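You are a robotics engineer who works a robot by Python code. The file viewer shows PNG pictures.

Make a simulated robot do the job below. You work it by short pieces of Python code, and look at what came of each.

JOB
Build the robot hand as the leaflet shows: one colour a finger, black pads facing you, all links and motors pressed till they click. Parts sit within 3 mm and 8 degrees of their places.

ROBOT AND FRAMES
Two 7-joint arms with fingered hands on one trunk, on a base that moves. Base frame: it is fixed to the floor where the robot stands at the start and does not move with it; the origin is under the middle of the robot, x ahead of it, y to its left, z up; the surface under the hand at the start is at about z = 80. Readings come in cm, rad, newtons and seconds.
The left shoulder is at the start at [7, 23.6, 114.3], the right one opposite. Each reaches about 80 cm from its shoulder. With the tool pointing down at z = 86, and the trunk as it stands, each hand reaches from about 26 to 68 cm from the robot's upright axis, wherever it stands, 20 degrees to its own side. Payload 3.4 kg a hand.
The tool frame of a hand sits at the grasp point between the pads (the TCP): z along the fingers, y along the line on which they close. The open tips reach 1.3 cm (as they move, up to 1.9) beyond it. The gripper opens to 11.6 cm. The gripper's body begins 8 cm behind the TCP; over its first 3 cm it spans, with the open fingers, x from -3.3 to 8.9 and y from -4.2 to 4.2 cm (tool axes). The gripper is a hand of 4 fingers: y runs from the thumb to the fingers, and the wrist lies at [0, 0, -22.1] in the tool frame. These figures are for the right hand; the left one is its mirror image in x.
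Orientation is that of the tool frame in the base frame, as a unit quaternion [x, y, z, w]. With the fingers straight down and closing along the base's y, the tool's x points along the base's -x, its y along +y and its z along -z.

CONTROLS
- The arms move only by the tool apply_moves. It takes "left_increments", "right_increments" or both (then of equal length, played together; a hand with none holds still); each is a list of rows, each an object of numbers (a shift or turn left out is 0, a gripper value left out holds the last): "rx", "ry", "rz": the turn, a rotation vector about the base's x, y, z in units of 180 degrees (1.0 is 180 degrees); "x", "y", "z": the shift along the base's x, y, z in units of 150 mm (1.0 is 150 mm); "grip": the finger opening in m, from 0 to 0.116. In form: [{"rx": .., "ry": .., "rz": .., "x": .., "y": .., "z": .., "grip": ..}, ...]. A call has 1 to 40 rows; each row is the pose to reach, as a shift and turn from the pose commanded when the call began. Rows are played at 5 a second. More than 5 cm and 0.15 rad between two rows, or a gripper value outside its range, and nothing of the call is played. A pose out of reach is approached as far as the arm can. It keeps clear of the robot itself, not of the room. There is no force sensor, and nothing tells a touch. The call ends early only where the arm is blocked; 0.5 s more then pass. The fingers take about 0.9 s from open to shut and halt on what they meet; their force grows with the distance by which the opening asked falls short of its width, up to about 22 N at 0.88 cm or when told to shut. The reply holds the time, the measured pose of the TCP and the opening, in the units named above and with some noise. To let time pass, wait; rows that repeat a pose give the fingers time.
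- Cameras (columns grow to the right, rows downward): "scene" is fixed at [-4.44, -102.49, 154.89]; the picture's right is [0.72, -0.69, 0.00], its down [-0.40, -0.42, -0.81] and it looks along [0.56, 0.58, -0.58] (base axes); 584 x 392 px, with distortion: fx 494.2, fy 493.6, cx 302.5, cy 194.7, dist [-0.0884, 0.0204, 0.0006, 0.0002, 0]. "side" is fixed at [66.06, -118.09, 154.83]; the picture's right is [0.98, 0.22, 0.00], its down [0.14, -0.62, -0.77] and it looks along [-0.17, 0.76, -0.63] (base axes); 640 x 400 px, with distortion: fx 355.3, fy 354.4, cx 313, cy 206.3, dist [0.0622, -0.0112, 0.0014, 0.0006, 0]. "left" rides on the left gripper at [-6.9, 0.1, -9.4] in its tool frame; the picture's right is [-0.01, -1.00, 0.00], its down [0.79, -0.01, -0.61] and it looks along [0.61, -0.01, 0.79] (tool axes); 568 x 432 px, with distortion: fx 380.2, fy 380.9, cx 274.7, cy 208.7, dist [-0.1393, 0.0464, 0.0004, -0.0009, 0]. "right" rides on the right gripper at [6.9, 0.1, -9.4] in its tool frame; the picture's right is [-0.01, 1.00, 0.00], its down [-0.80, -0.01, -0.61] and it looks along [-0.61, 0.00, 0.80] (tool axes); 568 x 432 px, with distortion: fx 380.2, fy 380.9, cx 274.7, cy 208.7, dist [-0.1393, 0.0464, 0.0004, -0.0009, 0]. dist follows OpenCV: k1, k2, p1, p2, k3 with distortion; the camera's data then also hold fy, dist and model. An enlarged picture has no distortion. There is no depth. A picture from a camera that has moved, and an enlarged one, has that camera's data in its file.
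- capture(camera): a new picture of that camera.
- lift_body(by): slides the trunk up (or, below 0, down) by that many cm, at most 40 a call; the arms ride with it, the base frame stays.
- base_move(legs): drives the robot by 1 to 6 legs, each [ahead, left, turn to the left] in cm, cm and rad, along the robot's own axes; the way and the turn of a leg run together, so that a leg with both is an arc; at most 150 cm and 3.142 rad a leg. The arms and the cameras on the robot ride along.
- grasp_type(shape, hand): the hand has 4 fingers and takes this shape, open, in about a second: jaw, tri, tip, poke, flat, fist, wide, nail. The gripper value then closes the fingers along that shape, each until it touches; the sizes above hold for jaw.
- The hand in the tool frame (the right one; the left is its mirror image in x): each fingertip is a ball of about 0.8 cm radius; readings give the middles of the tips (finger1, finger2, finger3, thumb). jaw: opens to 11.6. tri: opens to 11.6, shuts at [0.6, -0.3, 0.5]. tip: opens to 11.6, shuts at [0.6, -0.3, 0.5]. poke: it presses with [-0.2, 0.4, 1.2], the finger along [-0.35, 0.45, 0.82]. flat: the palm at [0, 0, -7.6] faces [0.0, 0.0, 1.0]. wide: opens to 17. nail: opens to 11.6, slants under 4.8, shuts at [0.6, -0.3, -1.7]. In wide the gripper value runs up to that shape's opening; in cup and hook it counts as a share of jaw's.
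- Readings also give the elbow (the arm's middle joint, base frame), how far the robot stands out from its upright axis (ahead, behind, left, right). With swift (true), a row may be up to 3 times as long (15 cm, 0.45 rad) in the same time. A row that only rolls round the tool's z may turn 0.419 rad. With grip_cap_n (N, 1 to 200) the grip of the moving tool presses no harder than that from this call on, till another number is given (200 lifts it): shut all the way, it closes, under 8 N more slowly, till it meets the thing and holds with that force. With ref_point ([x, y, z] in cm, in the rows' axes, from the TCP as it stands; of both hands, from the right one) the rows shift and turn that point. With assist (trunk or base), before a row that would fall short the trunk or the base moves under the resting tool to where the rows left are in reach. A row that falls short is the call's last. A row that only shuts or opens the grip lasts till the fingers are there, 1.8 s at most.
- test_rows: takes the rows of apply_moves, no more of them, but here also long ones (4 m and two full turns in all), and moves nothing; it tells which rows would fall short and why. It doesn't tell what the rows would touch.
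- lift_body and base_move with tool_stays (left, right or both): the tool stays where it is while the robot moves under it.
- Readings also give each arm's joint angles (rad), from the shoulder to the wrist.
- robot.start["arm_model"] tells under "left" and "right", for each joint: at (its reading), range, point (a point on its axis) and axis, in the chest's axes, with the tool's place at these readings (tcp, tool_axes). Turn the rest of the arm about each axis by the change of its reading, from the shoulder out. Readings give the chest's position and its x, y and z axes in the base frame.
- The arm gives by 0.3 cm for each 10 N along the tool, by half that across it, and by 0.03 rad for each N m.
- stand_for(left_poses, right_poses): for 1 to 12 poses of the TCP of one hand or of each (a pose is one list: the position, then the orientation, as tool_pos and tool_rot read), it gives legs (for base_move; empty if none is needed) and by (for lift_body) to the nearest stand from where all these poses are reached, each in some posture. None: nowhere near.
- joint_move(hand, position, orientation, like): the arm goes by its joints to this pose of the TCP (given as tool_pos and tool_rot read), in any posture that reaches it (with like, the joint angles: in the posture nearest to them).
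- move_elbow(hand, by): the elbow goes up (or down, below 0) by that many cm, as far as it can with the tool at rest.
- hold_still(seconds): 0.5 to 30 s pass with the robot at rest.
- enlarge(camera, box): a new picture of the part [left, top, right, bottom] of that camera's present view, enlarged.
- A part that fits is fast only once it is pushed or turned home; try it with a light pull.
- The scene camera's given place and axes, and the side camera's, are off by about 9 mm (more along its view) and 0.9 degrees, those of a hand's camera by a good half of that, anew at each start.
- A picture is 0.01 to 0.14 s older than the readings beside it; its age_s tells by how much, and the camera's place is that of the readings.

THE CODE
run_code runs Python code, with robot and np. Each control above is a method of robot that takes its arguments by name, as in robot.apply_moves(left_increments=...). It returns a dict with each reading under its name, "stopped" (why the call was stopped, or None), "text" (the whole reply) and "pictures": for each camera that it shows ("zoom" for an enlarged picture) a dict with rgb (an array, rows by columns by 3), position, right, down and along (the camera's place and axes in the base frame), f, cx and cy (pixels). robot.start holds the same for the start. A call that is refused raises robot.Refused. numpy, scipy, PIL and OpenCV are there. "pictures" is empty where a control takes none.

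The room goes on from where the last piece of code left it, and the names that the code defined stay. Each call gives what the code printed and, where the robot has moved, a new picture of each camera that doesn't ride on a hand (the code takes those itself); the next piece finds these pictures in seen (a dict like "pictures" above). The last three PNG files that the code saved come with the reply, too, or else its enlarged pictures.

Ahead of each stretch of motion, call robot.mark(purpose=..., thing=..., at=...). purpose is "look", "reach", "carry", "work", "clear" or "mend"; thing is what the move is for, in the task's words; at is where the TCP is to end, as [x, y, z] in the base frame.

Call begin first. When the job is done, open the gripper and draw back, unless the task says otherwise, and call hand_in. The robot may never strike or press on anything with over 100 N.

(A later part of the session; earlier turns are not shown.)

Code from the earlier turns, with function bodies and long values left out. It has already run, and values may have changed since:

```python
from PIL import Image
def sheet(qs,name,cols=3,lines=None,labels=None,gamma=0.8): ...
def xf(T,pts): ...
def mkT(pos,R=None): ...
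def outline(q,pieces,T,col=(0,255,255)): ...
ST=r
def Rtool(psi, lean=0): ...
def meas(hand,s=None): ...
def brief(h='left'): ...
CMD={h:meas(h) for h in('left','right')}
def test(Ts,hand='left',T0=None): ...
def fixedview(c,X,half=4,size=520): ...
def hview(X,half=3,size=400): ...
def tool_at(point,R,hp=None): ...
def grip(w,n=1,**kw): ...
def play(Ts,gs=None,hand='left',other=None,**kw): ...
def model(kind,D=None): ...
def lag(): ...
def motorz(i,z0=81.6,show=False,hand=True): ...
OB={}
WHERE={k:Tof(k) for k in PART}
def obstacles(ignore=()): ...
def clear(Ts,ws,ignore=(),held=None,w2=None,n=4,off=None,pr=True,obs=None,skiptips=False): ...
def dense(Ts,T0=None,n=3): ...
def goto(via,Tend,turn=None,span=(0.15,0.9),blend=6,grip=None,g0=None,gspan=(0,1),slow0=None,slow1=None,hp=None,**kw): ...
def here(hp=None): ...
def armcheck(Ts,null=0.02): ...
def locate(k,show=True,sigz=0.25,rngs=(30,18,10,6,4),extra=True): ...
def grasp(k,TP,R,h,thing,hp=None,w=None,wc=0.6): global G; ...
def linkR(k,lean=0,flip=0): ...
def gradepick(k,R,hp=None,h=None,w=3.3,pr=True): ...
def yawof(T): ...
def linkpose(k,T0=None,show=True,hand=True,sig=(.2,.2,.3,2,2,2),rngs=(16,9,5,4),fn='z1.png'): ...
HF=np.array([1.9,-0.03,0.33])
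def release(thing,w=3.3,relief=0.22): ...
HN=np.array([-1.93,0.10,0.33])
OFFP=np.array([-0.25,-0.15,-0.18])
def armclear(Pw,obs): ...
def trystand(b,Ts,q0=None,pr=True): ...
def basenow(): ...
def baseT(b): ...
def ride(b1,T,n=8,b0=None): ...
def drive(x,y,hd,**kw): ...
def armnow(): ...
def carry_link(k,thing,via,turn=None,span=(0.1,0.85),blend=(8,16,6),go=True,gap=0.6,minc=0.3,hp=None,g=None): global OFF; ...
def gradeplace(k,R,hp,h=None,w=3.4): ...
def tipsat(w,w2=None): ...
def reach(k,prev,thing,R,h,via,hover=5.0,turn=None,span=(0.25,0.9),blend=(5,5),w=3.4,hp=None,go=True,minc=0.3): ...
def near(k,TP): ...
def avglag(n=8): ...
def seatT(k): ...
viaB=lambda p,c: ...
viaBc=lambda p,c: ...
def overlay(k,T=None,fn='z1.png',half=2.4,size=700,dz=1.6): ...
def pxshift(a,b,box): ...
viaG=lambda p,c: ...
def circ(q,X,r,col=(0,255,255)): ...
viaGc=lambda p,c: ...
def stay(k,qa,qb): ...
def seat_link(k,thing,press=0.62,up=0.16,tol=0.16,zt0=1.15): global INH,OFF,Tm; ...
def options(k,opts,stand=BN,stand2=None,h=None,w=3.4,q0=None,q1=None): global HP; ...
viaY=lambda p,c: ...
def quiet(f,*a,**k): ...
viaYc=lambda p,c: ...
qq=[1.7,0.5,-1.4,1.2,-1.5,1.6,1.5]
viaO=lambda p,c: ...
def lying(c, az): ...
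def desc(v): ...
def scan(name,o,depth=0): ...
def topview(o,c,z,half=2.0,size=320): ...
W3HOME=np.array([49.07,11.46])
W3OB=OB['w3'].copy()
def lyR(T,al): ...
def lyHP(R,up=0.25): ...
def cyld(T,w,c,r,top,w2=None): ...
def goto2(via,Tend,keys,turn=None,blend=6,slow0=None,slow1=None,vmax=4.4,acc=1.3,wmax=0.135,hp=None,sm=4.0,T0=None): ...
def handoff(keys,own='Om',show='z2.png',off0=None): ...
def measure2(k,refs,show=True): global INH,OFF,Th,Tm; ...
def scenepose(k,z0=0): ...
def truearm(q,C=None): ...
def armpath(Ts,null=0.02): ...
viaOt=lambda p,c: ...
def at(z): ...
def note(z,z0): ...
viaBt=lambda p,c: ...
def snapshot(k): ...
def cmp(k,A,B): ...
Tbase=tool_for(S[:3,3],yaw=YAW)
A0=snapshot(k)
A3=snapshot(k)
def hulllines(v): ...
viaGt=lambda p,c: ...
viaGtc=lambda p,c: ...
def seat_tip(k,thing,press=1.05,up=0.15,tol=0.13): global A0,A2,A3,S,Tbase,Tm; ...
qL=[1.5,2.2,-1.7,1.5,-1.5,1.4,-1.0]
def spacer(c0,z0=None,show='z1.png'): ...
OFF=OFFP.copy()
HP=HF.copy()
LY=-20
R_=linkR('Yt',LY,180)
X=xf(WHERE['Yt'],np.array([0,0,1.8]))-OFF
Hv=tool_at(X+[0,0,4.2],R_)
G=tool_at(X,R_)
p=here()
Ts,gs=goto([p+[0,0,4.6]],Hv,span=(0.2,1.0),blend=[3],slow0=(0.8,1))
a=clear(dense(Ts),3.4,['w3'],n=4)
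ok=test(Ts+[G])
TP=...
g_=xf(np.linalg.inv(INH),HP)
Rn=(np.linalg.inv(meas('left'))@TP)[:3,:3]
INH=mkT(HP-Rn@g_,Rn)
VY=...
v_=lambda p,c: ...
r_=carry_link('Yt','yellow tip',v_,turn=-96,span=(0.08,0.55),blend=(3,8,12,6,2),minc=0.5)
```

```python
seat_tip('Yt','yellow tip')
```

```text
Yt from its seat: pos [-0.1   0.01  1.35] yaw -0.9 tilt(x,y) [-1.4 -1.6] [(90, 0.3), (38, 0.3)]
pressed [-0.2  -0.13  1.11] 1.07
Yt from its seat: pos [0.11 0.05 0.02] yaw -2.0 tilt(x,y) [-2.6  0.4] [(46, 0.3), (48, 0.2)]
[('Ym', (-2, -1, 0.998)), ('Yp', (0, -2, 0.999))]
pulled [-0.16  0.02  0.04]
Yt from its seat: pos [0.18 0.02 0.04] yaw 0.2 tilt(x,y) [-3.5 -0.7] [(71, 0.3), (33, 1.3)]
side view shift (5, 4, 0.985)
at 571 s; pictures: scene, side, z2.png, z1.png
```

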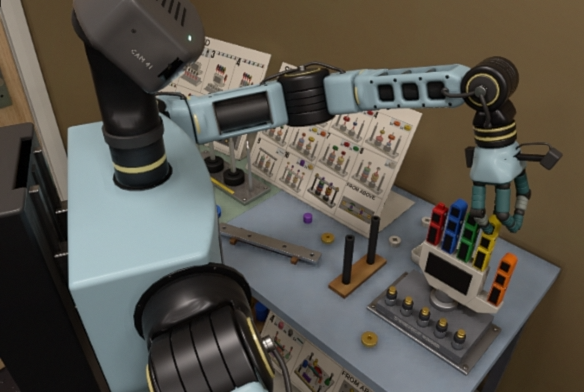

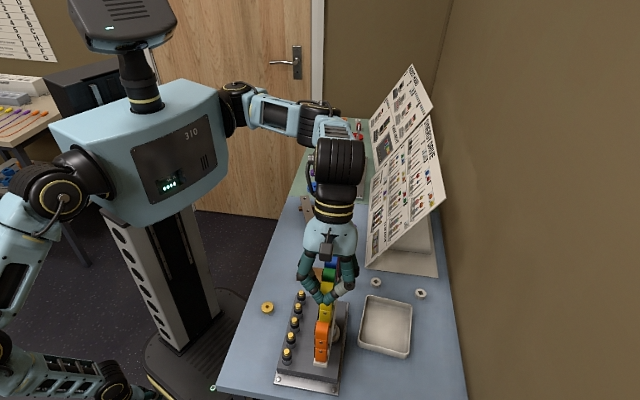

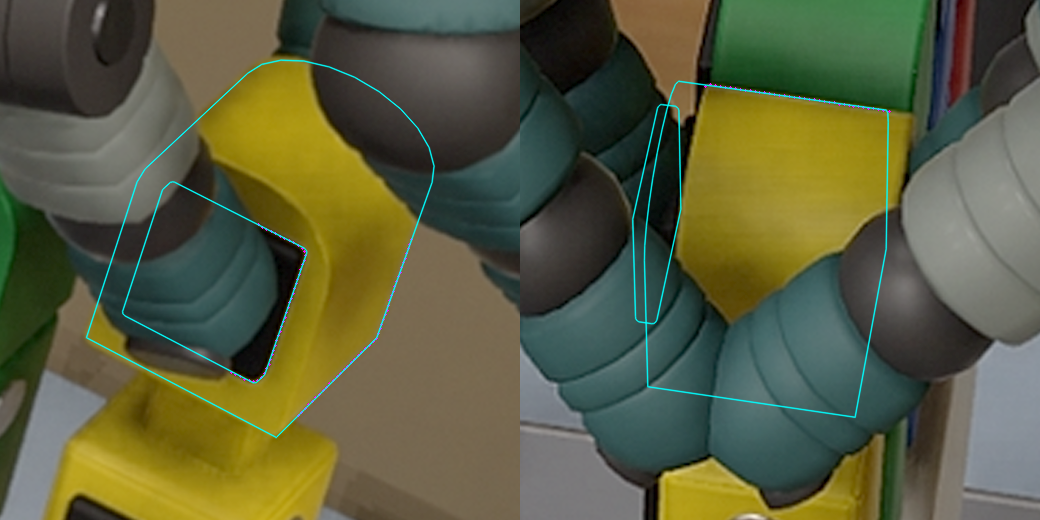

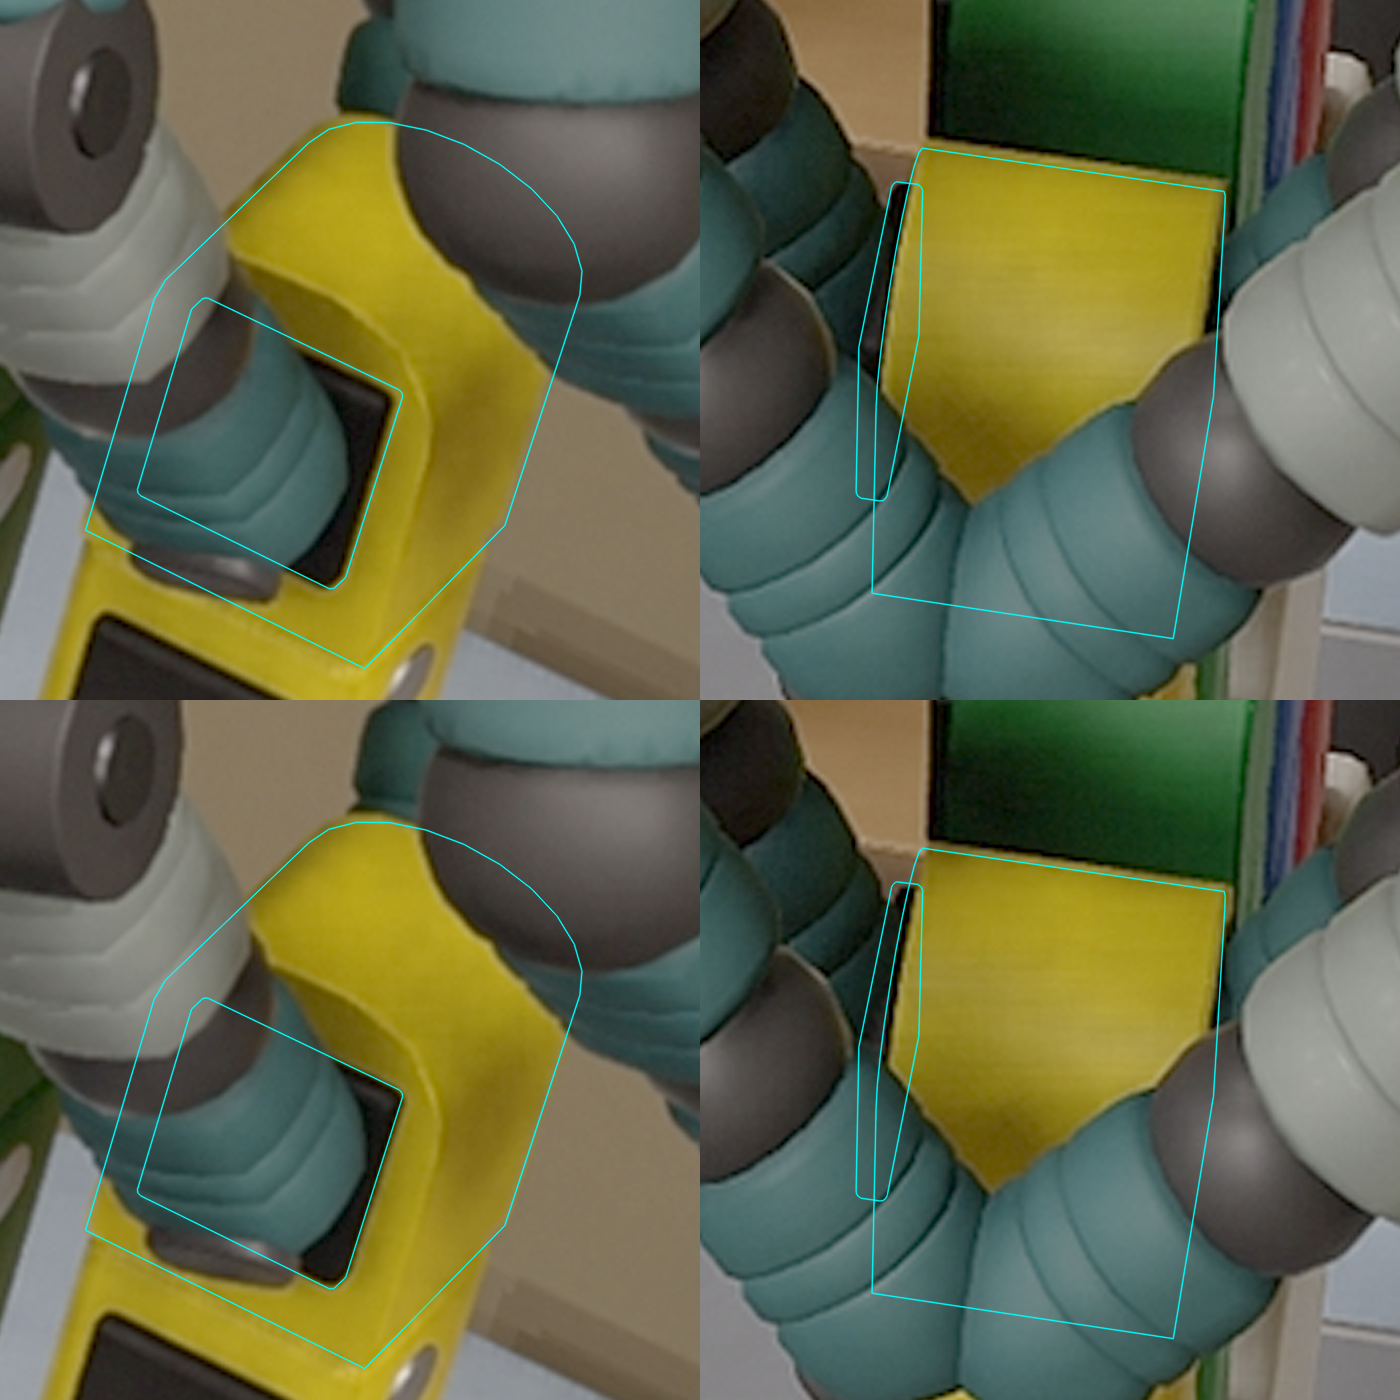

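```python
k='Yt'; S=seatT(k); Tbase=mkT(Tbase[:3,3]+[-0.21,-0.07,0.2],Tbase[:3,:3])
robot.mark(purpose='work',thing='yellow tip',at=Tbase[:3,3].round(1).tolist())
play([at(-0.1),at(-0.55),at(-1.0)]); print(lag()); B1_=snapshot(k)
robot.mark(purpose='work',thing='yellow tip, light pull',at=Tbase[:3,3].round(1).tolist())
play([at(-0.4),at(0.15)]); print(lag()); B2_=snapshot(k)
print(pxshift(A3[3],B1_[3],(200,110,560,260)),pxshift(B1_[3],B2_[3],(200,110,560,260)),cmp(k,A0,B2_))
pics=[B1_[0],B1_[3],B2_[0],B2_[3]]; sheet(pics,'z1.png',cols=2,lines={i:outline(q_,model('t'),S) for i,q_ in enumerate(pics)},gamma=0.6)
```

```text
[-0.05 -0.14  0.81]
[-0.07 -0.04 -0.08]
(-8, -3, 0.974) (3, 5, 0.987) [('Ym', (2, 0, 0.998)), ('Yp', (0, 2, 0.999))]
at 577 s; pictures: scene, side, z1.png
```

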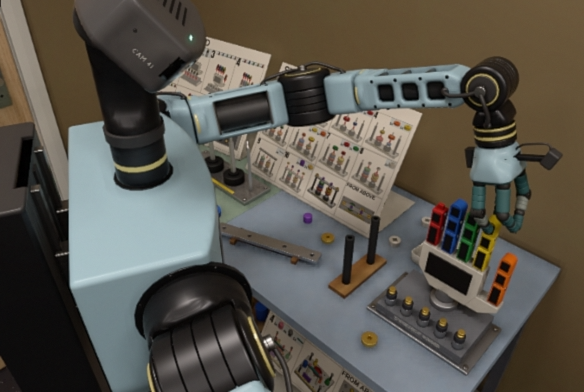

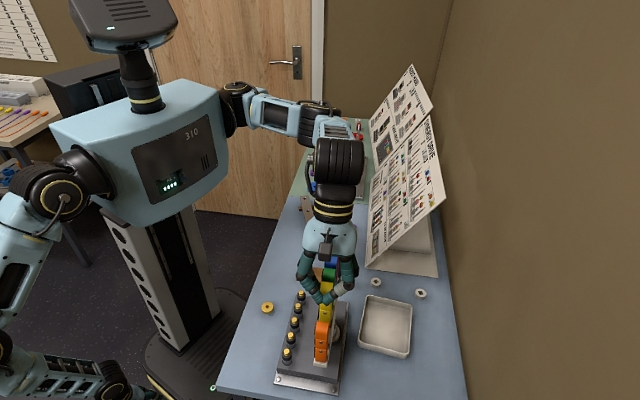

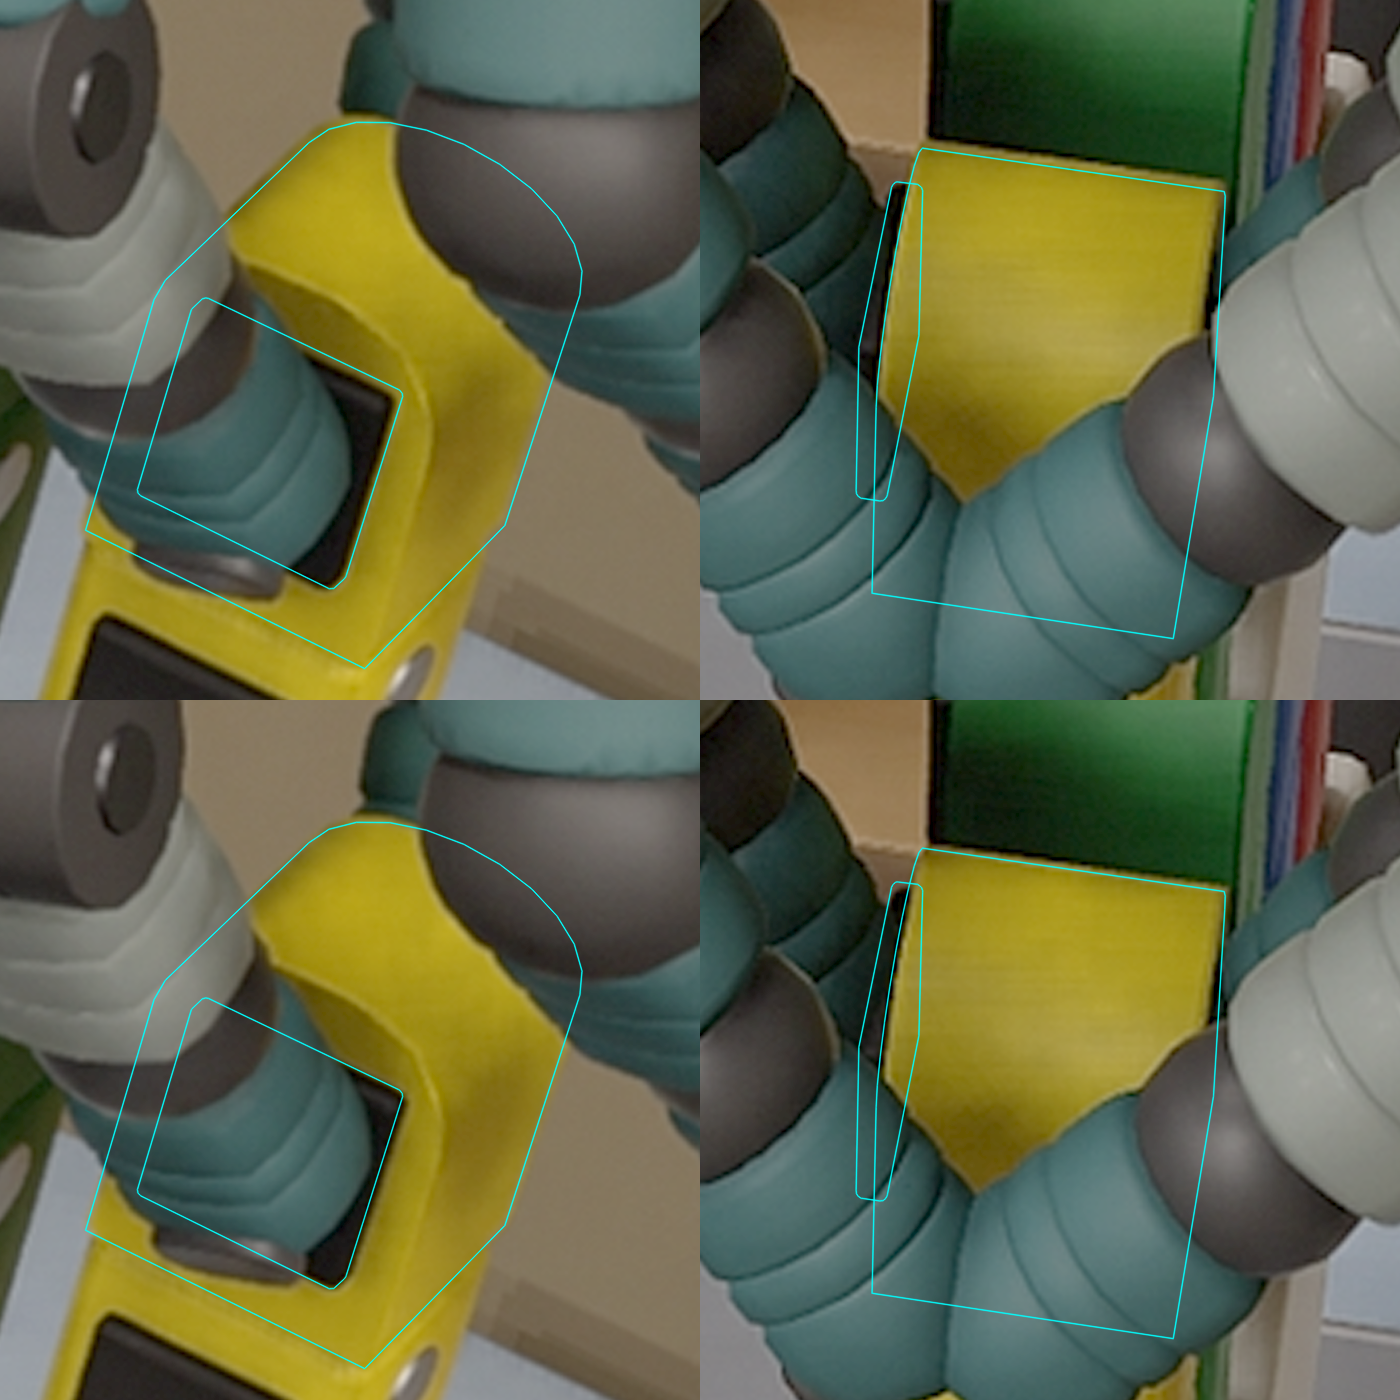

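```python
OFF=OFFP.copy(); HP=HN.copy(); B3=[10.2,-39.1,-32,0]; LR=-5
G,a=gradepick('Rt',linkR('Rt',LR,180),HN,1.9,3.4); Pr,b=gradeplace('Rt',Rtool(-87.5,LR),HN,1.9); print(a,b)
print(trystand(B3,[mkT(G[:3,3]+[0,0,4],G[:3,:3]),G],q0=qL[:6]+[-2.2],pr=False),trystand(B3,[mkT(Pr[:3,3]+[0,0,3.5],Pr[:3,:3]),Pr],q0=qq[:6]+[-1.8],pr=False))
p=here(); T1=tool_at(np.array([53,-52,106.]),Rtool(-62,-8))
vv=lambda p:[p+[0,0,4.6],[55.5,-68,111]]
Ts,gs=goto(vv(p),T1,span=(0.3,0.98),blend=[3.5,7],slow0=(1,1))
a=clear(dense(Ts),3.4,['Yt'],n=4); b=clear(dense(Ts),3.4,obs={n:v for n,v in obstacles().items() if n[:2]=='Yt'},n=1); ok=test(Ts); armcheck(Ts)
Rd=ride(B3,T1,n=14); c_=clear(Rd,3.4); print(Rd[-1][:3,3])
if ok and a[0][1][0]>0.6 and b[0][1][0]>0.25 and c_[0][1][0]>2:
    release('yellow tip',3.4,relief=0.15)
    Ts,gs=goto(vv(p),T1,span=(0.3,0.98),blend=[3.5,7],slow0=(1,1))
    robot.mark(purpose='reach',thing='red tip',at=G[:3,3].round(1).tolist())
    play(Ts); T,d=linkpose('Yt',hand=False,fn='z2.png')
    if d[2]<0.015: drive(*B3[:3]); brief()
```

```text
[('table', (0.7, 0)), ('ob', (0.84, 0)), ('ob', (0.18, 0))] [("Rm'", (0.41, 0)), ('Rm', (0.9, 0)), ('Rm', (1.1, 0)), ("Rm'", (1.16, 0))]
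[(np.float64(0.0), 54.3, ('door', 13.8), [29.0, 5.0, 113.0], [1.58, 2.2, -1.82, 0.91, -1.38, 1.31, -2.18]), (np.float64(0.0), 55.0, ('door', 13.8), [30.0, 4.0, 112.0], [1.69, 2.17, -1.97, 0.85, -1.37, 1.24, -2.21])] [(np.float64(0.0), 55.9, ("Rm'", 17.1), [49.0, -39.0, 123.0], [1.86, -0.01, -1.51, 0.74, -1.39, 1.74, -1.76]), (np.float64(0.0), 55.0, ("Rm'", 15.7), [50.0, -39.0, 121.0], [1.83, 0.04, -1.58, 0.84, -1.36, 1.65, -1.72])]
clearance [('Gt', (0.92, 0)), ("Ym'", (1.27, 0)), ('Ym', (1.4, 0)), ('Gm', (1.4, 0))]
clearance [('Yt', (0.54, 4))]
12 rows: every row is in reach
arm [("Rm'", (11.9, 0)), ('Rm', (12.9, 0))] end q [ 1.96  1.08 -1.52  2.22 -1.25  1.65 -1.1 ] q7 range -1.73 -1.08
clearance [('tube1', (11.27, 0)), ('tube2', (11.27, 0)), ("Rm'", (13.43, 0)), ('Rm', (13.55, 0))]
[ 51.67 -43.56 106.06]
Yt from its seat: pos [ 0.02  0.   -0.02] yaw -0.0 tilt(x,y) [-0.4  1. ] [(203, 0.7), (146, 0.8)]
leg [-6.49 12.28 -0.17]
[10.21, -38.99, -0.549] [10.6, -39.22, 114.92] 586.1
t 586.1 left [ 51.86 -43.55 106.14] psi/lean/side [-71.97  -7.96  -0.03] w 3.33 q [ 1.59  1.03 -1.13  2.21 -1.34  1.81 -1.05] elbow [54.2, -12.43, 116.77] base [10.21, -38.99, -0.549] chest z 114.92
at 586 s; pictures: scene, side, z2.png
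```

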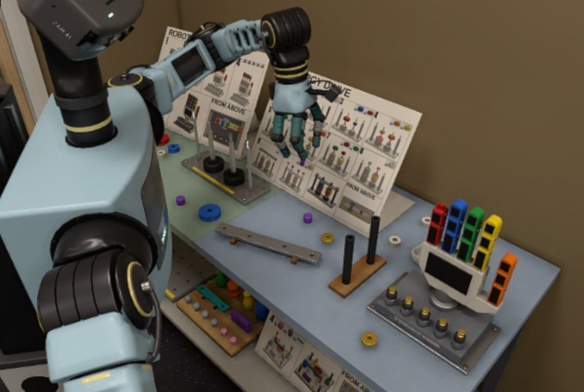

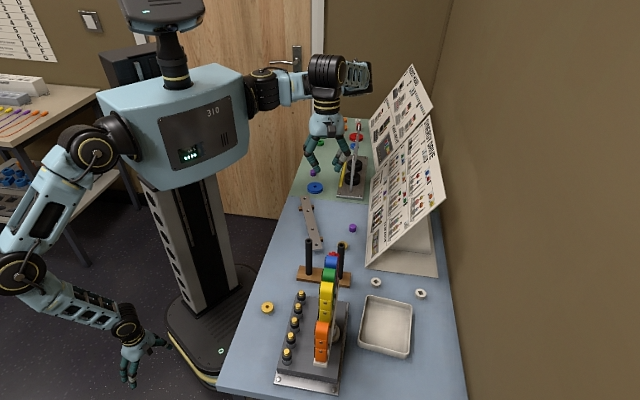

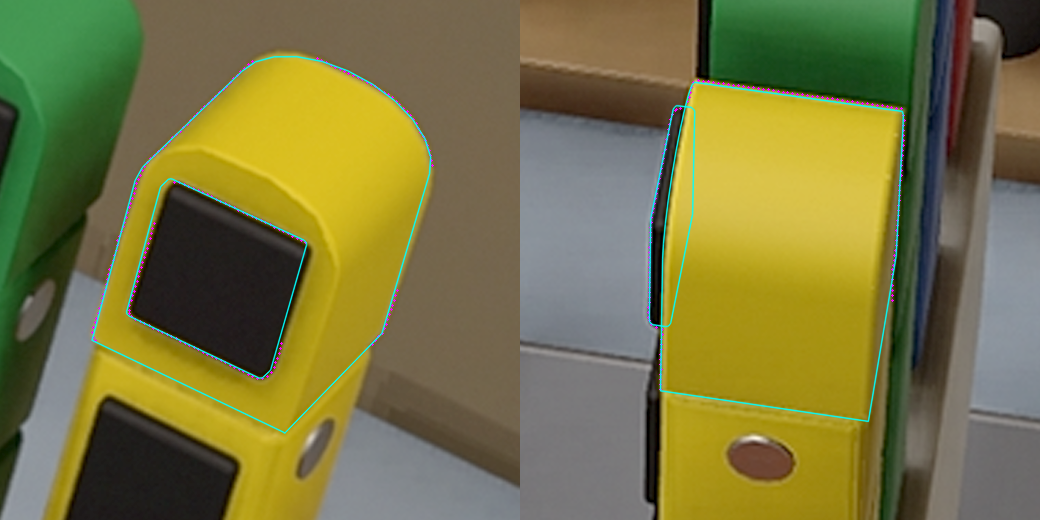

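```python
HP=HN.copy(); OFF=OFFP.copy()
viaR=lambda p,c:[[58,-20,104],[54,12,101],c+[0,0,3.5]]
TP=reach('Rt',None,'red tip',linkR('Rt',LR,180),1.9,viaR,hover=4.3,turn=80,span=(0.1,0.85),blend=(10,9,3),minc=0.9)
if TP is not None:
    off=WHERE['Rt'][:3,3]-TP[:3,3]; q=hview(TP[:3,3]+[-2.5,0,1],6,700); G=tool_at(xf(TP,np.array([-0.09,0,1.9])),Rtool(yawof(TP)-90,LR))
    sheet([q],'z2.png',cols=1,lines=[np.vstack([OB[n][12:],OB[n][12:13]])-off for n in('ob','rb','w4')]+[circ(q,xf(G,np.array(t_)),0.8,(255,0,255)) for t_ in tipsat(3.4,-0.6)],gamma=0.7)
```

```text
clearance [('Rt', (2.5, 65)), ('ob', (3.55, 65)), ('os', (3.55, 65)), ('rb', (3.65, 65)), ('w4', (3.75, 65))]
22 rows: every row is in reach
arm [('rod1', (13.0, 5)), ('rod2', (13.0, 5))] end q [ 1.53  2.2  -1.84  0.92 -1.32  1.28 -2.19] q7 range -2.19 -1.09
t 591.7 left [51.81 27.3  86.49] psi/lean/side [ 7.69 -5.17 -0.  ] w 3.38 q [ 1.71  2.24 -1.76  0.94 -1.54  1.38 -2.17] elbow [28.89, 4.87, 112.16] base [10.21, -38.98, -0.549] chest z 114.62
Rt pos [53.44 27.55 80.33] yaw 97.7 tilt(x,y) [-0. -0.] [(159, 0.3)] OFF here [-0.21 -0.08 -0.33]
at 592 s; pictures: scene, side, z1.png, z2.png
```

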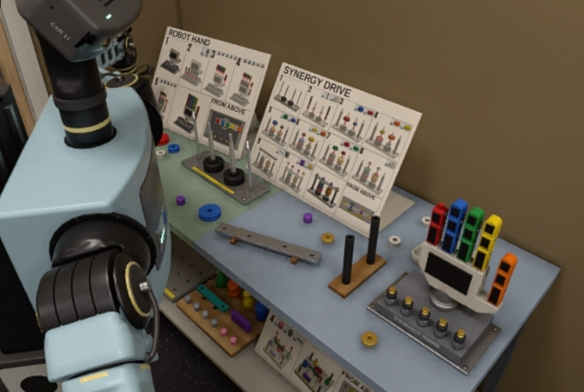

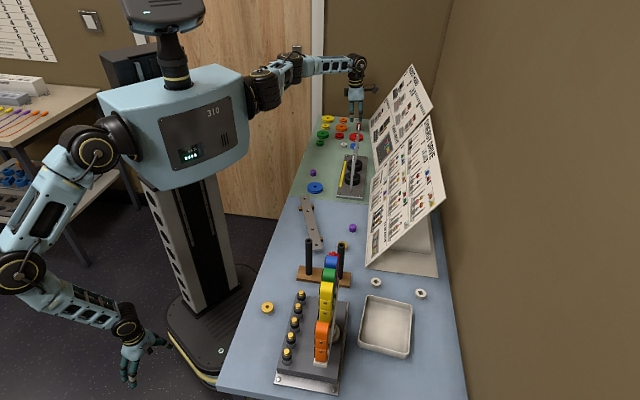

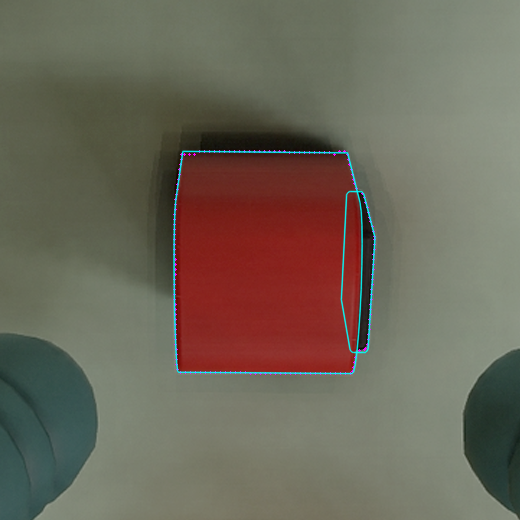

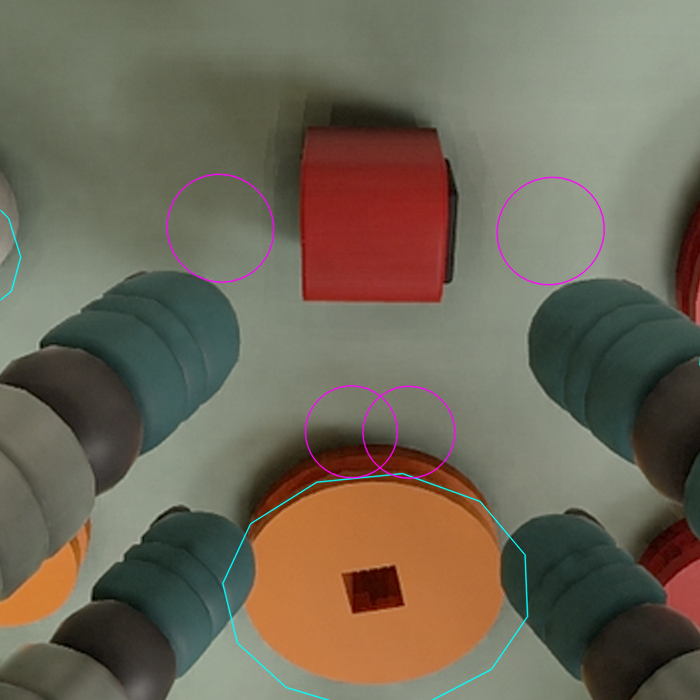

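```python
if near('Rt',TP): grasp('Rt',TP,Rtool(yawof(TP)-90,LR),1.88,'red tip',wc=0.3)
print('pair in part',xf(np.linalg.inv(INH),HN))
g_=xf(np.linalg.inv(INH),HP); Rn=(np.linalg.inv(meas('left'))@TP)[:3,:3]; INH=mkT(HP-Rn@g_,Rn)
VR={'a':(lambda p,c:[p+[0,0,7],[54.5,10,101],[58,-25,102.5],c+[-0.5,9,4],c+[0,0.3,3.2]],(0.12,0.8)),
    'b':(lambda p,c:[p+[0,0,7],[54,8,101],[56,-30,102],c+[-0.5,9,4],c+[0,0.3,3.2]],(0.1,0.6))}
for n_,(v_,sp) in VR.items():
    print(n_); carry_link('Rt','red tip',v_,turn=-95,span=sp,blend=(3,8,12,6,2),go=False)
```

```text
clearance [('table', (0.68, 11)), ('ob', (0.83, 11)), ('rb', (1.19, 11)), ('w4', (1.64, 10))]
off centre (tool) [-0.03 -0.01  0.1 ] [(151, 0.5)] pos [53.23 27.55 80.35] yaw 97.6 tilt(x,y) [-0. -0.]
held pos [53.24 27.5  80.36] yaw 97.8 tilt(x,y) [-0.6 -0.3] [(109, 0.2)] w 1.42 [[-1.94, 1.79, 0.54], [1.92, 0.9, 0.37], [1.93, -0.92, 0.42], [-1.73, -1.7, 0.54]]
pair in part [-0.02  0.03  1.98]
a
clearance [("Rm'", (0.59, 86)), ('Bt', (1.0, 86)), ("Bm'", (1.48, 86)), ('Bm', (1.52, 86)), ('Rm', (1.52, 86))]
31 rows: every row is in reach
arm [('rod1', (10.1, 18)), ('rod2', (10.1, 18))] end q [ 1.88 -0.01 -1.63  0.77 -1.3   1.66 -1.74] q7 range -2.17 -1.39
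b
clearance [("Rm'", (0.59, 86)), ('Bt', (1.0, 86)), ("Bm'", (1.48, 86)), ('Bm', (1.52, 86)), ('Rm', (1.52, 86))]
31 rows: every row is in reach
arm [('rod1', (10.1, 19)), ('rod2', (10.1, 19))] end q [ 1.87 -0.01 -1.62  0.77 -1.3   1.66 -1.74] q7 range -2.17 -1.47
at 594 s; pictures: scene, side, z1.png, z2.png
```

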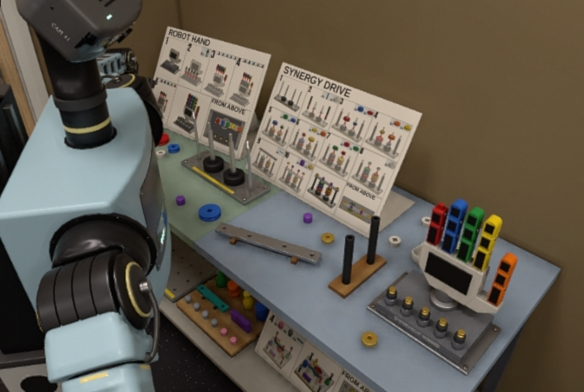

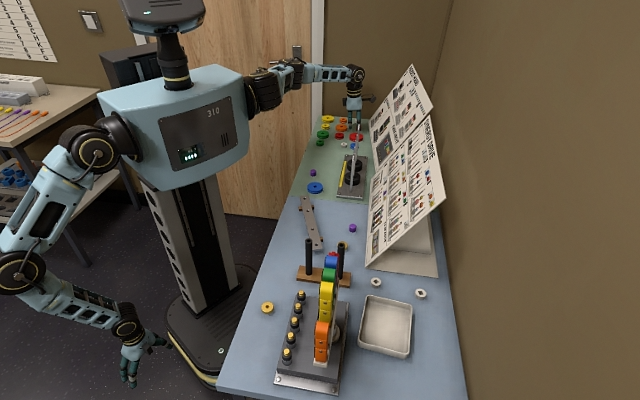

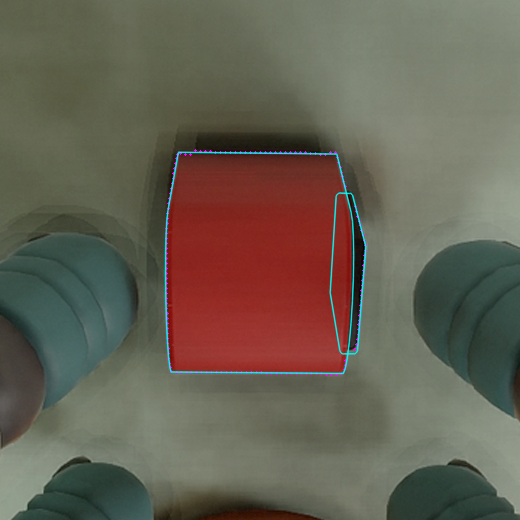

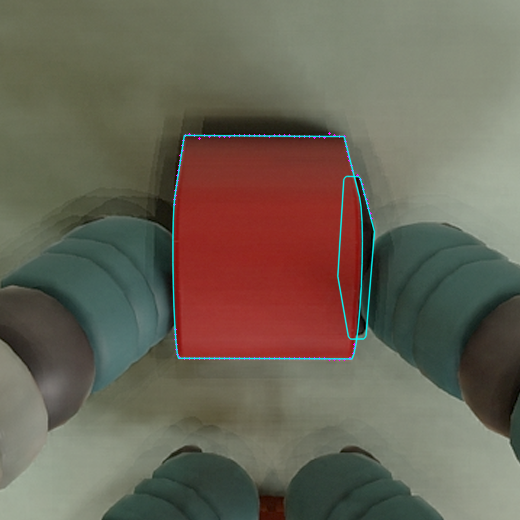

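```python
r_=carry_link('Rt','red tip',VR['a'][0],turn=-95,span=VR['a'][1],blend=(3,8,12,6,2)); print(r_,ST['left_width'])
```

```text
clearance [("Rm'", (0.59, 86)), ('Bt', (1.0, 86)), ("Bm'", (1.48, 86)), ('Bm', (1.52, 86)), ('Rm', (1.52, 86))]
31 rows: every row is in reach
arm [('rod1', (10.1, 18)), ('rod2', (10.1, 18))] end q [ 1.88 -0.01 -1.63  0.77 -1.3   1.66 -1.74] q7 range -2.17 -1.39
t 601.8 left [ 58.49 -69.08 106.96] psi/lean/side [-87.    -5.11   0.11] w 1.47 q [ 1.78  0.04 -1.42  0.87 -1.5   1.74 -1.68] elbow [50.64, -38.44, 121.27] base [10.21, -38.98, -0.549] chest z 115.12
hand pos [ 58.73 -71.1  104.89] yaw 2.5 tilt(x,y) [0.6 1. ] [(73, 0.1)] | map pos [ 58.6  -71.19 104.72] yaw 2.6 tilt(x,y) [0.8 0.4] [(78, 0.3), (77, 0.6)] | OFF [-0.12 -0.1  -0.16] | in tool [-1.99  0.15  0.25]
error to target [ 0.   -0.02  1.58]
True 1.47
at 602 s; pictures: scene, side, z1.png
```

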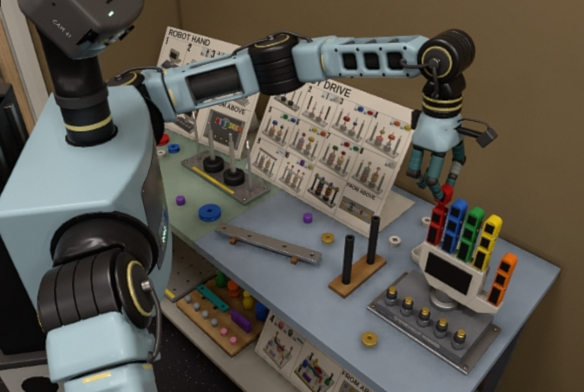

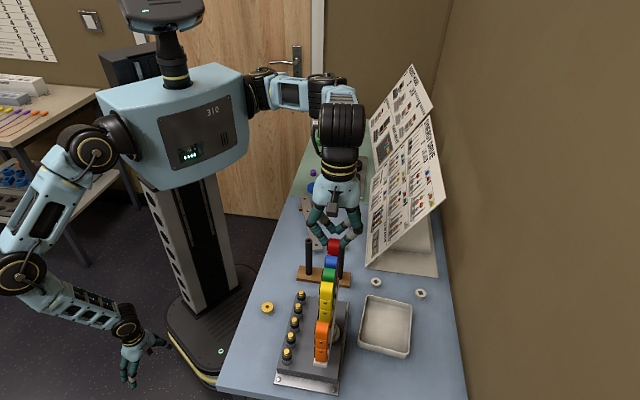

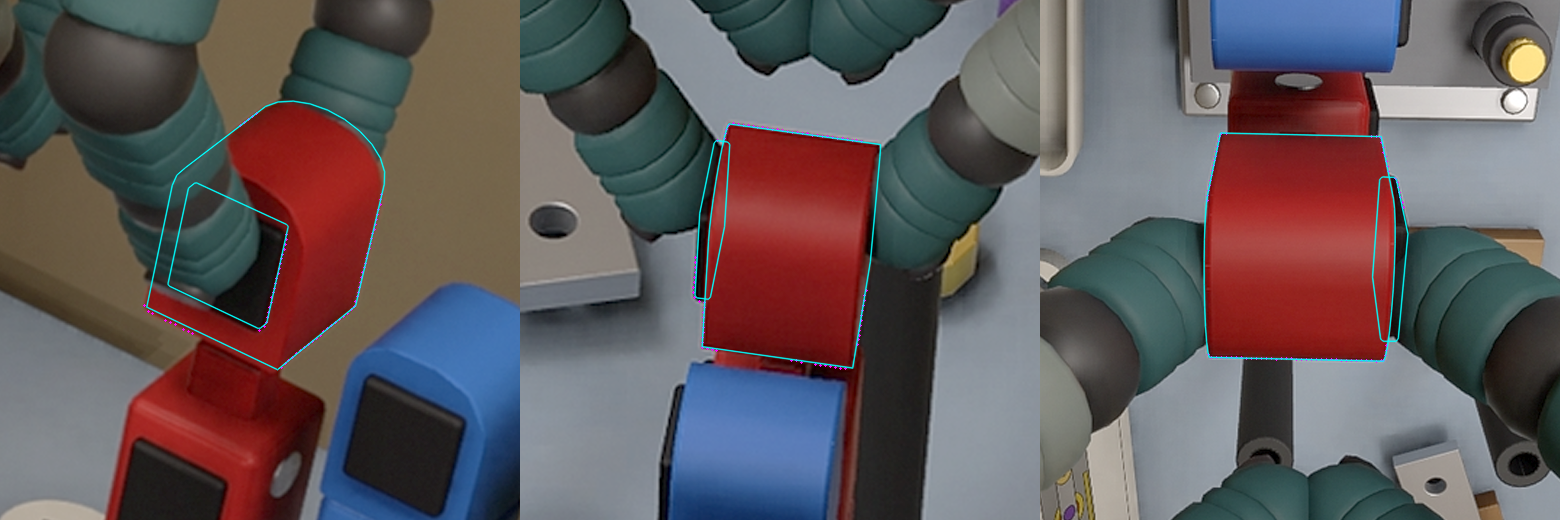

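```python
seat_tip('Rt','red tip')
```

```text
pressed [-0.15  0.13  0.92] 1.63
Rt from its seat: pos [0.05 0.02 0.03] yaw 0.2 tilt(x,y) [-2.8 -0.5] [(98, 0.3), (70, 1.4)]
[('Rm', (-1, 1, 0.998)), ('Rp', (0, -1, 0.999))]
pulled [-0.   -0.05 -0.12]
Rt from its seat: pos [0.06 0.   0.04] yaw -0.1 tilt(x,y) [-2.9 -1.6] [(96, 0.4), (66, 1.2)]
side view shift (1, 3, 0.977)
at 605 s; pictures: scene, side, z1.png
```

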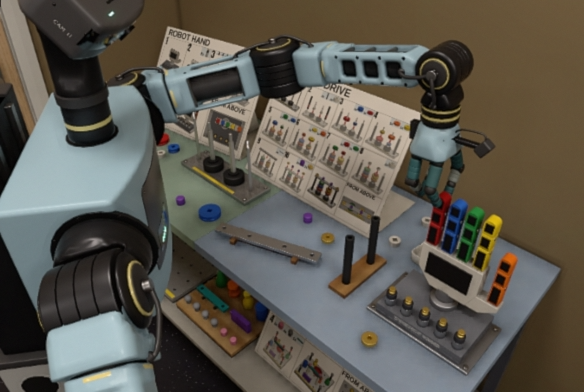

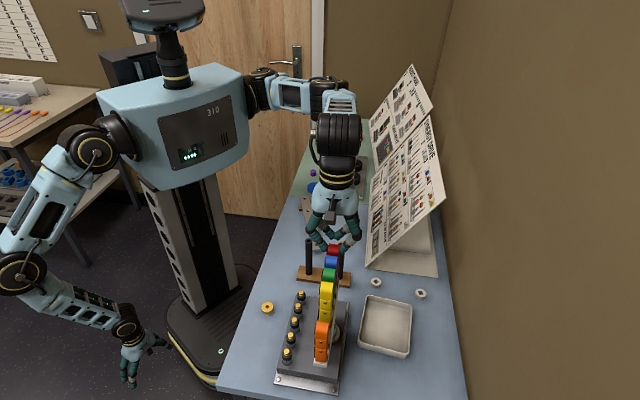

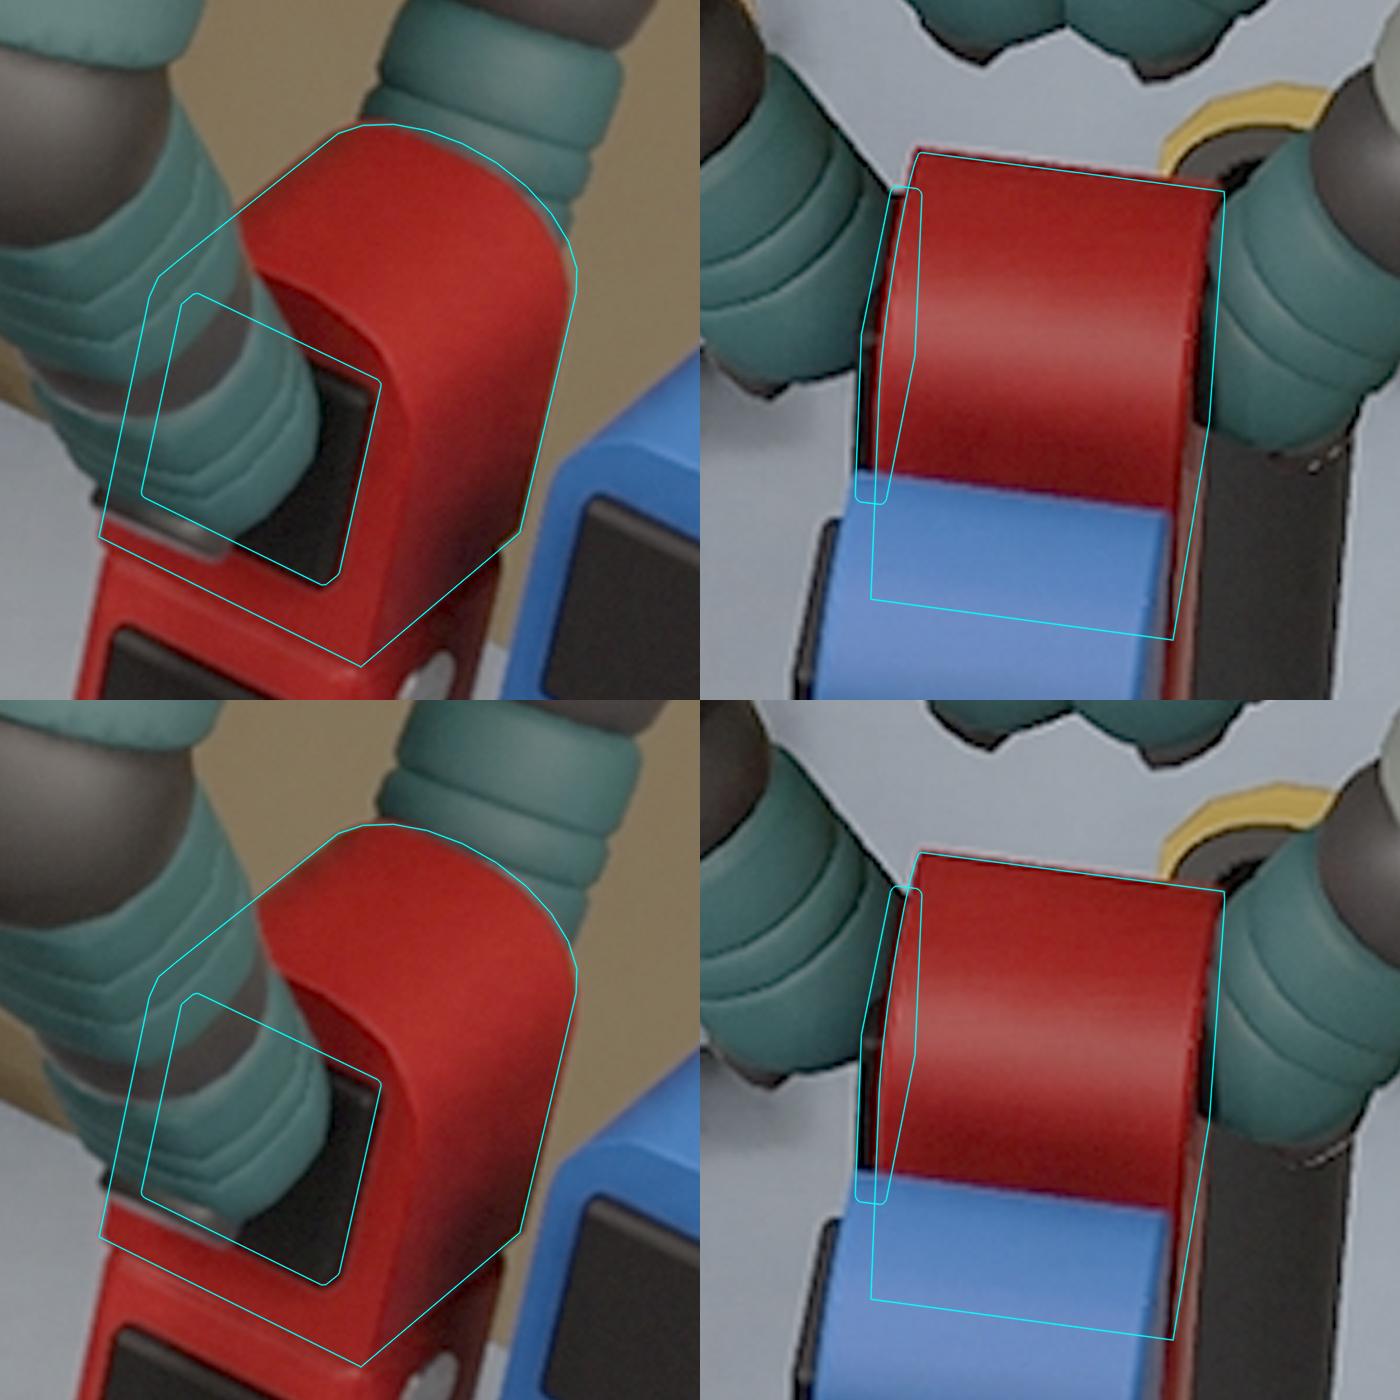

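```python
p=here(); T1=tool_at(np.array([52,-52,111.]),CMD['left'][:3,:3]); vv=[p+[0,0.3,4.3]]
Ts,gs=goto(vv,T1,blend=[3],slow0=(1,1))
a=clear(dense(Ts),3.4,['Rt'],n=3); b=clear(dense(Ts),3.4,obs={n:v for n,v in obstacles().items() if n[:2]=='Rt'},n=1); ok=test(Ts)
if ok and a[0][1][0]>0.6 and b[0][1][0]>0.25:
    release('red tip',3.4,relief=0.15)
    Ts,gs=goto(vv,T1,blend=[3],slow0=(1,1))
    robot.mark(purpose='clear',thing='red tip',at=T1[:3,3].round(1).tolist()); play(Ts); brief()
    for c_ in 'RBGYO':
        for t_ in 'pmt': linkpose(c_+t_,hand=False,show=False)
    print([motorz(i,hand=False) for i in range(5)])
    qs=[fixedview('S',[59,-77.5,98.5],11,1100)]
    sheet(qs,'z1.png',cols=1,lines=sum([outline(qs[0],model(t_),seatT(c_+t_)) for c_ in 'RBGYO' for t_ in 'pmt'],[]),gamma=0.7); sheet(qs,'z2.png',cols=1,gamma=0.7)
    z=robot.enlarge(camera='scene',box=[130,20,300,175])['pictures']['zoom']; Image.fromarray(z['rgb']).resize((z['rgb'].shape[1]*2,z['rgb'].shape[0]*2),Image.LANCZOS).save('z3.png')
```

```text
clearance [("Rm'", (1.19, 0)), ('Bt', (1.35, 0)), ('Rm', (1.52, 0))]
clearance [('Rt', (0.48, 4))]
9 rows: every row is in reach
t 607.8 left [ 51.87 -49.8  111.12] psi/lean/side [-87.21  -4.73   0.86] w 3.45 q [ 1.9   0.74 -1.36  1.9  -1.22  1.81 -1.3 ] elbow [55.19, -19.47, 122.85] base [10.21, -38.98, -0.549] chest z 114.88
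Rp from its seat: pos [ 0.01 -0.   -0.02] yaw -0.1 tilt(x,y) [0.2 0.1] [(286, 0.3), (60, 0.2)]
Rm from its seat: pos [ 0.    0.01 -0.03] yaw -0.0 tilt(x,y) [0.6 0.2] [(219, 0.5), (50, 0.6)]
Rt from its seat: pos [ 0.03  0.   -0.  ] yaw 0.2 tilt(x,y) [-1.1  0.4] [(259, 1.2), (128, 1.3)]
Bp from its seat: pos [-0.07 -0.02  0.06] yaw 0.6 tilt(x,y) [0.2 0.1] [(225, 0.4), (40, 0.7)]
Bm from its seat: pos [-0.07 -0.02 -0.  ] yaw 0.6 tilt(x,y) [1.3 0.6] [(174, 0.4), (31, 0.6)]
Bt from its seat: pos [-0.07  0.02 -0.  ] yaw 2.8 tilt(x,y) [1.1 0.4] [(221, 0.6), (118, 1.2)]
Gp from its seat: pos [-0.07 -0.02  0.06] yaw 0.4 tilt(x,y) [0.2 0.1] [(222, 0.4), (34, 0.8)]
Gm from its seat: pos [-0.07 -0.01 -0.02] yaw 0.3 tilt(x,y) [1.5 0.5] [(175, 0.6), (21, 0.9)]
Gt from its seat: pos [-0.05  0.02 -0.01] yaw 1.7 tilt(x,y) [0.7 0.4] [(194, 0.6), (130, 0.9)]
Yp from its seat: pos [ 0.    0.02 -0.02] yaw 0.2 tilt(x,y) [0.2 0. ] [(285, 0.3), (80, 0.3)]
Ym from its seat: pos [ 0.    0.01 -0.02] yaw -0.4 tilt(x,y) [ 0.2 -0.1] [(216, 0.6), (79, 0.7)]
Yt from its seat: pos [ 0.02 -0.   -0.01] yaw 0.0 tilt(x,y) [-0.4  1.1] [(205, 0.8), (145, 0.8)]
Op from its seat: pos [-0.    0.   -0.02] yaw -0.2 tilt(x,y) [ 0.2 -0. ] [(280, 0.3), (127, 0.5)]
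Om from its seat: pos [-0.01  0.01 -0.01] yaw 0.0 tilt(x,y) [0.3 0.1] [(210, 0.4), (67, 0.6)]
Ot from its seat: pos [ 0.02 -0.   -0.03] yaw -0.8 tilt(x,y) [-0.7  0.5] [(260, 0.9), (109, 0.6)]
motor 1 [ 0.01  0.01 81.63] [(159, 0.3), (158, 0.6)]
motor 2 [ 0.01  0.02 81.63] [(160, 0.3), (157, 0.8)]
motor 3 [ 0.01  0.01 81.62] [(160, 0.3), (158, 0.8)]
motor 4 [ 0.01  0.02 81.62] [(161, 0.3), (162, 0.7)]
motor 5 [ 0.01  0.02 81.62] [(163, 0.4), (165, 0.8)]
[np.float64(81.62971963244314), np.float64(81.62966671890024), np.float64(81.62400183431758), np.float64(81.62196827206814), np.float64(81.62453784703969)]
at 608 s; pictures: scene, side, z1.png, z2.png, z3.png
```

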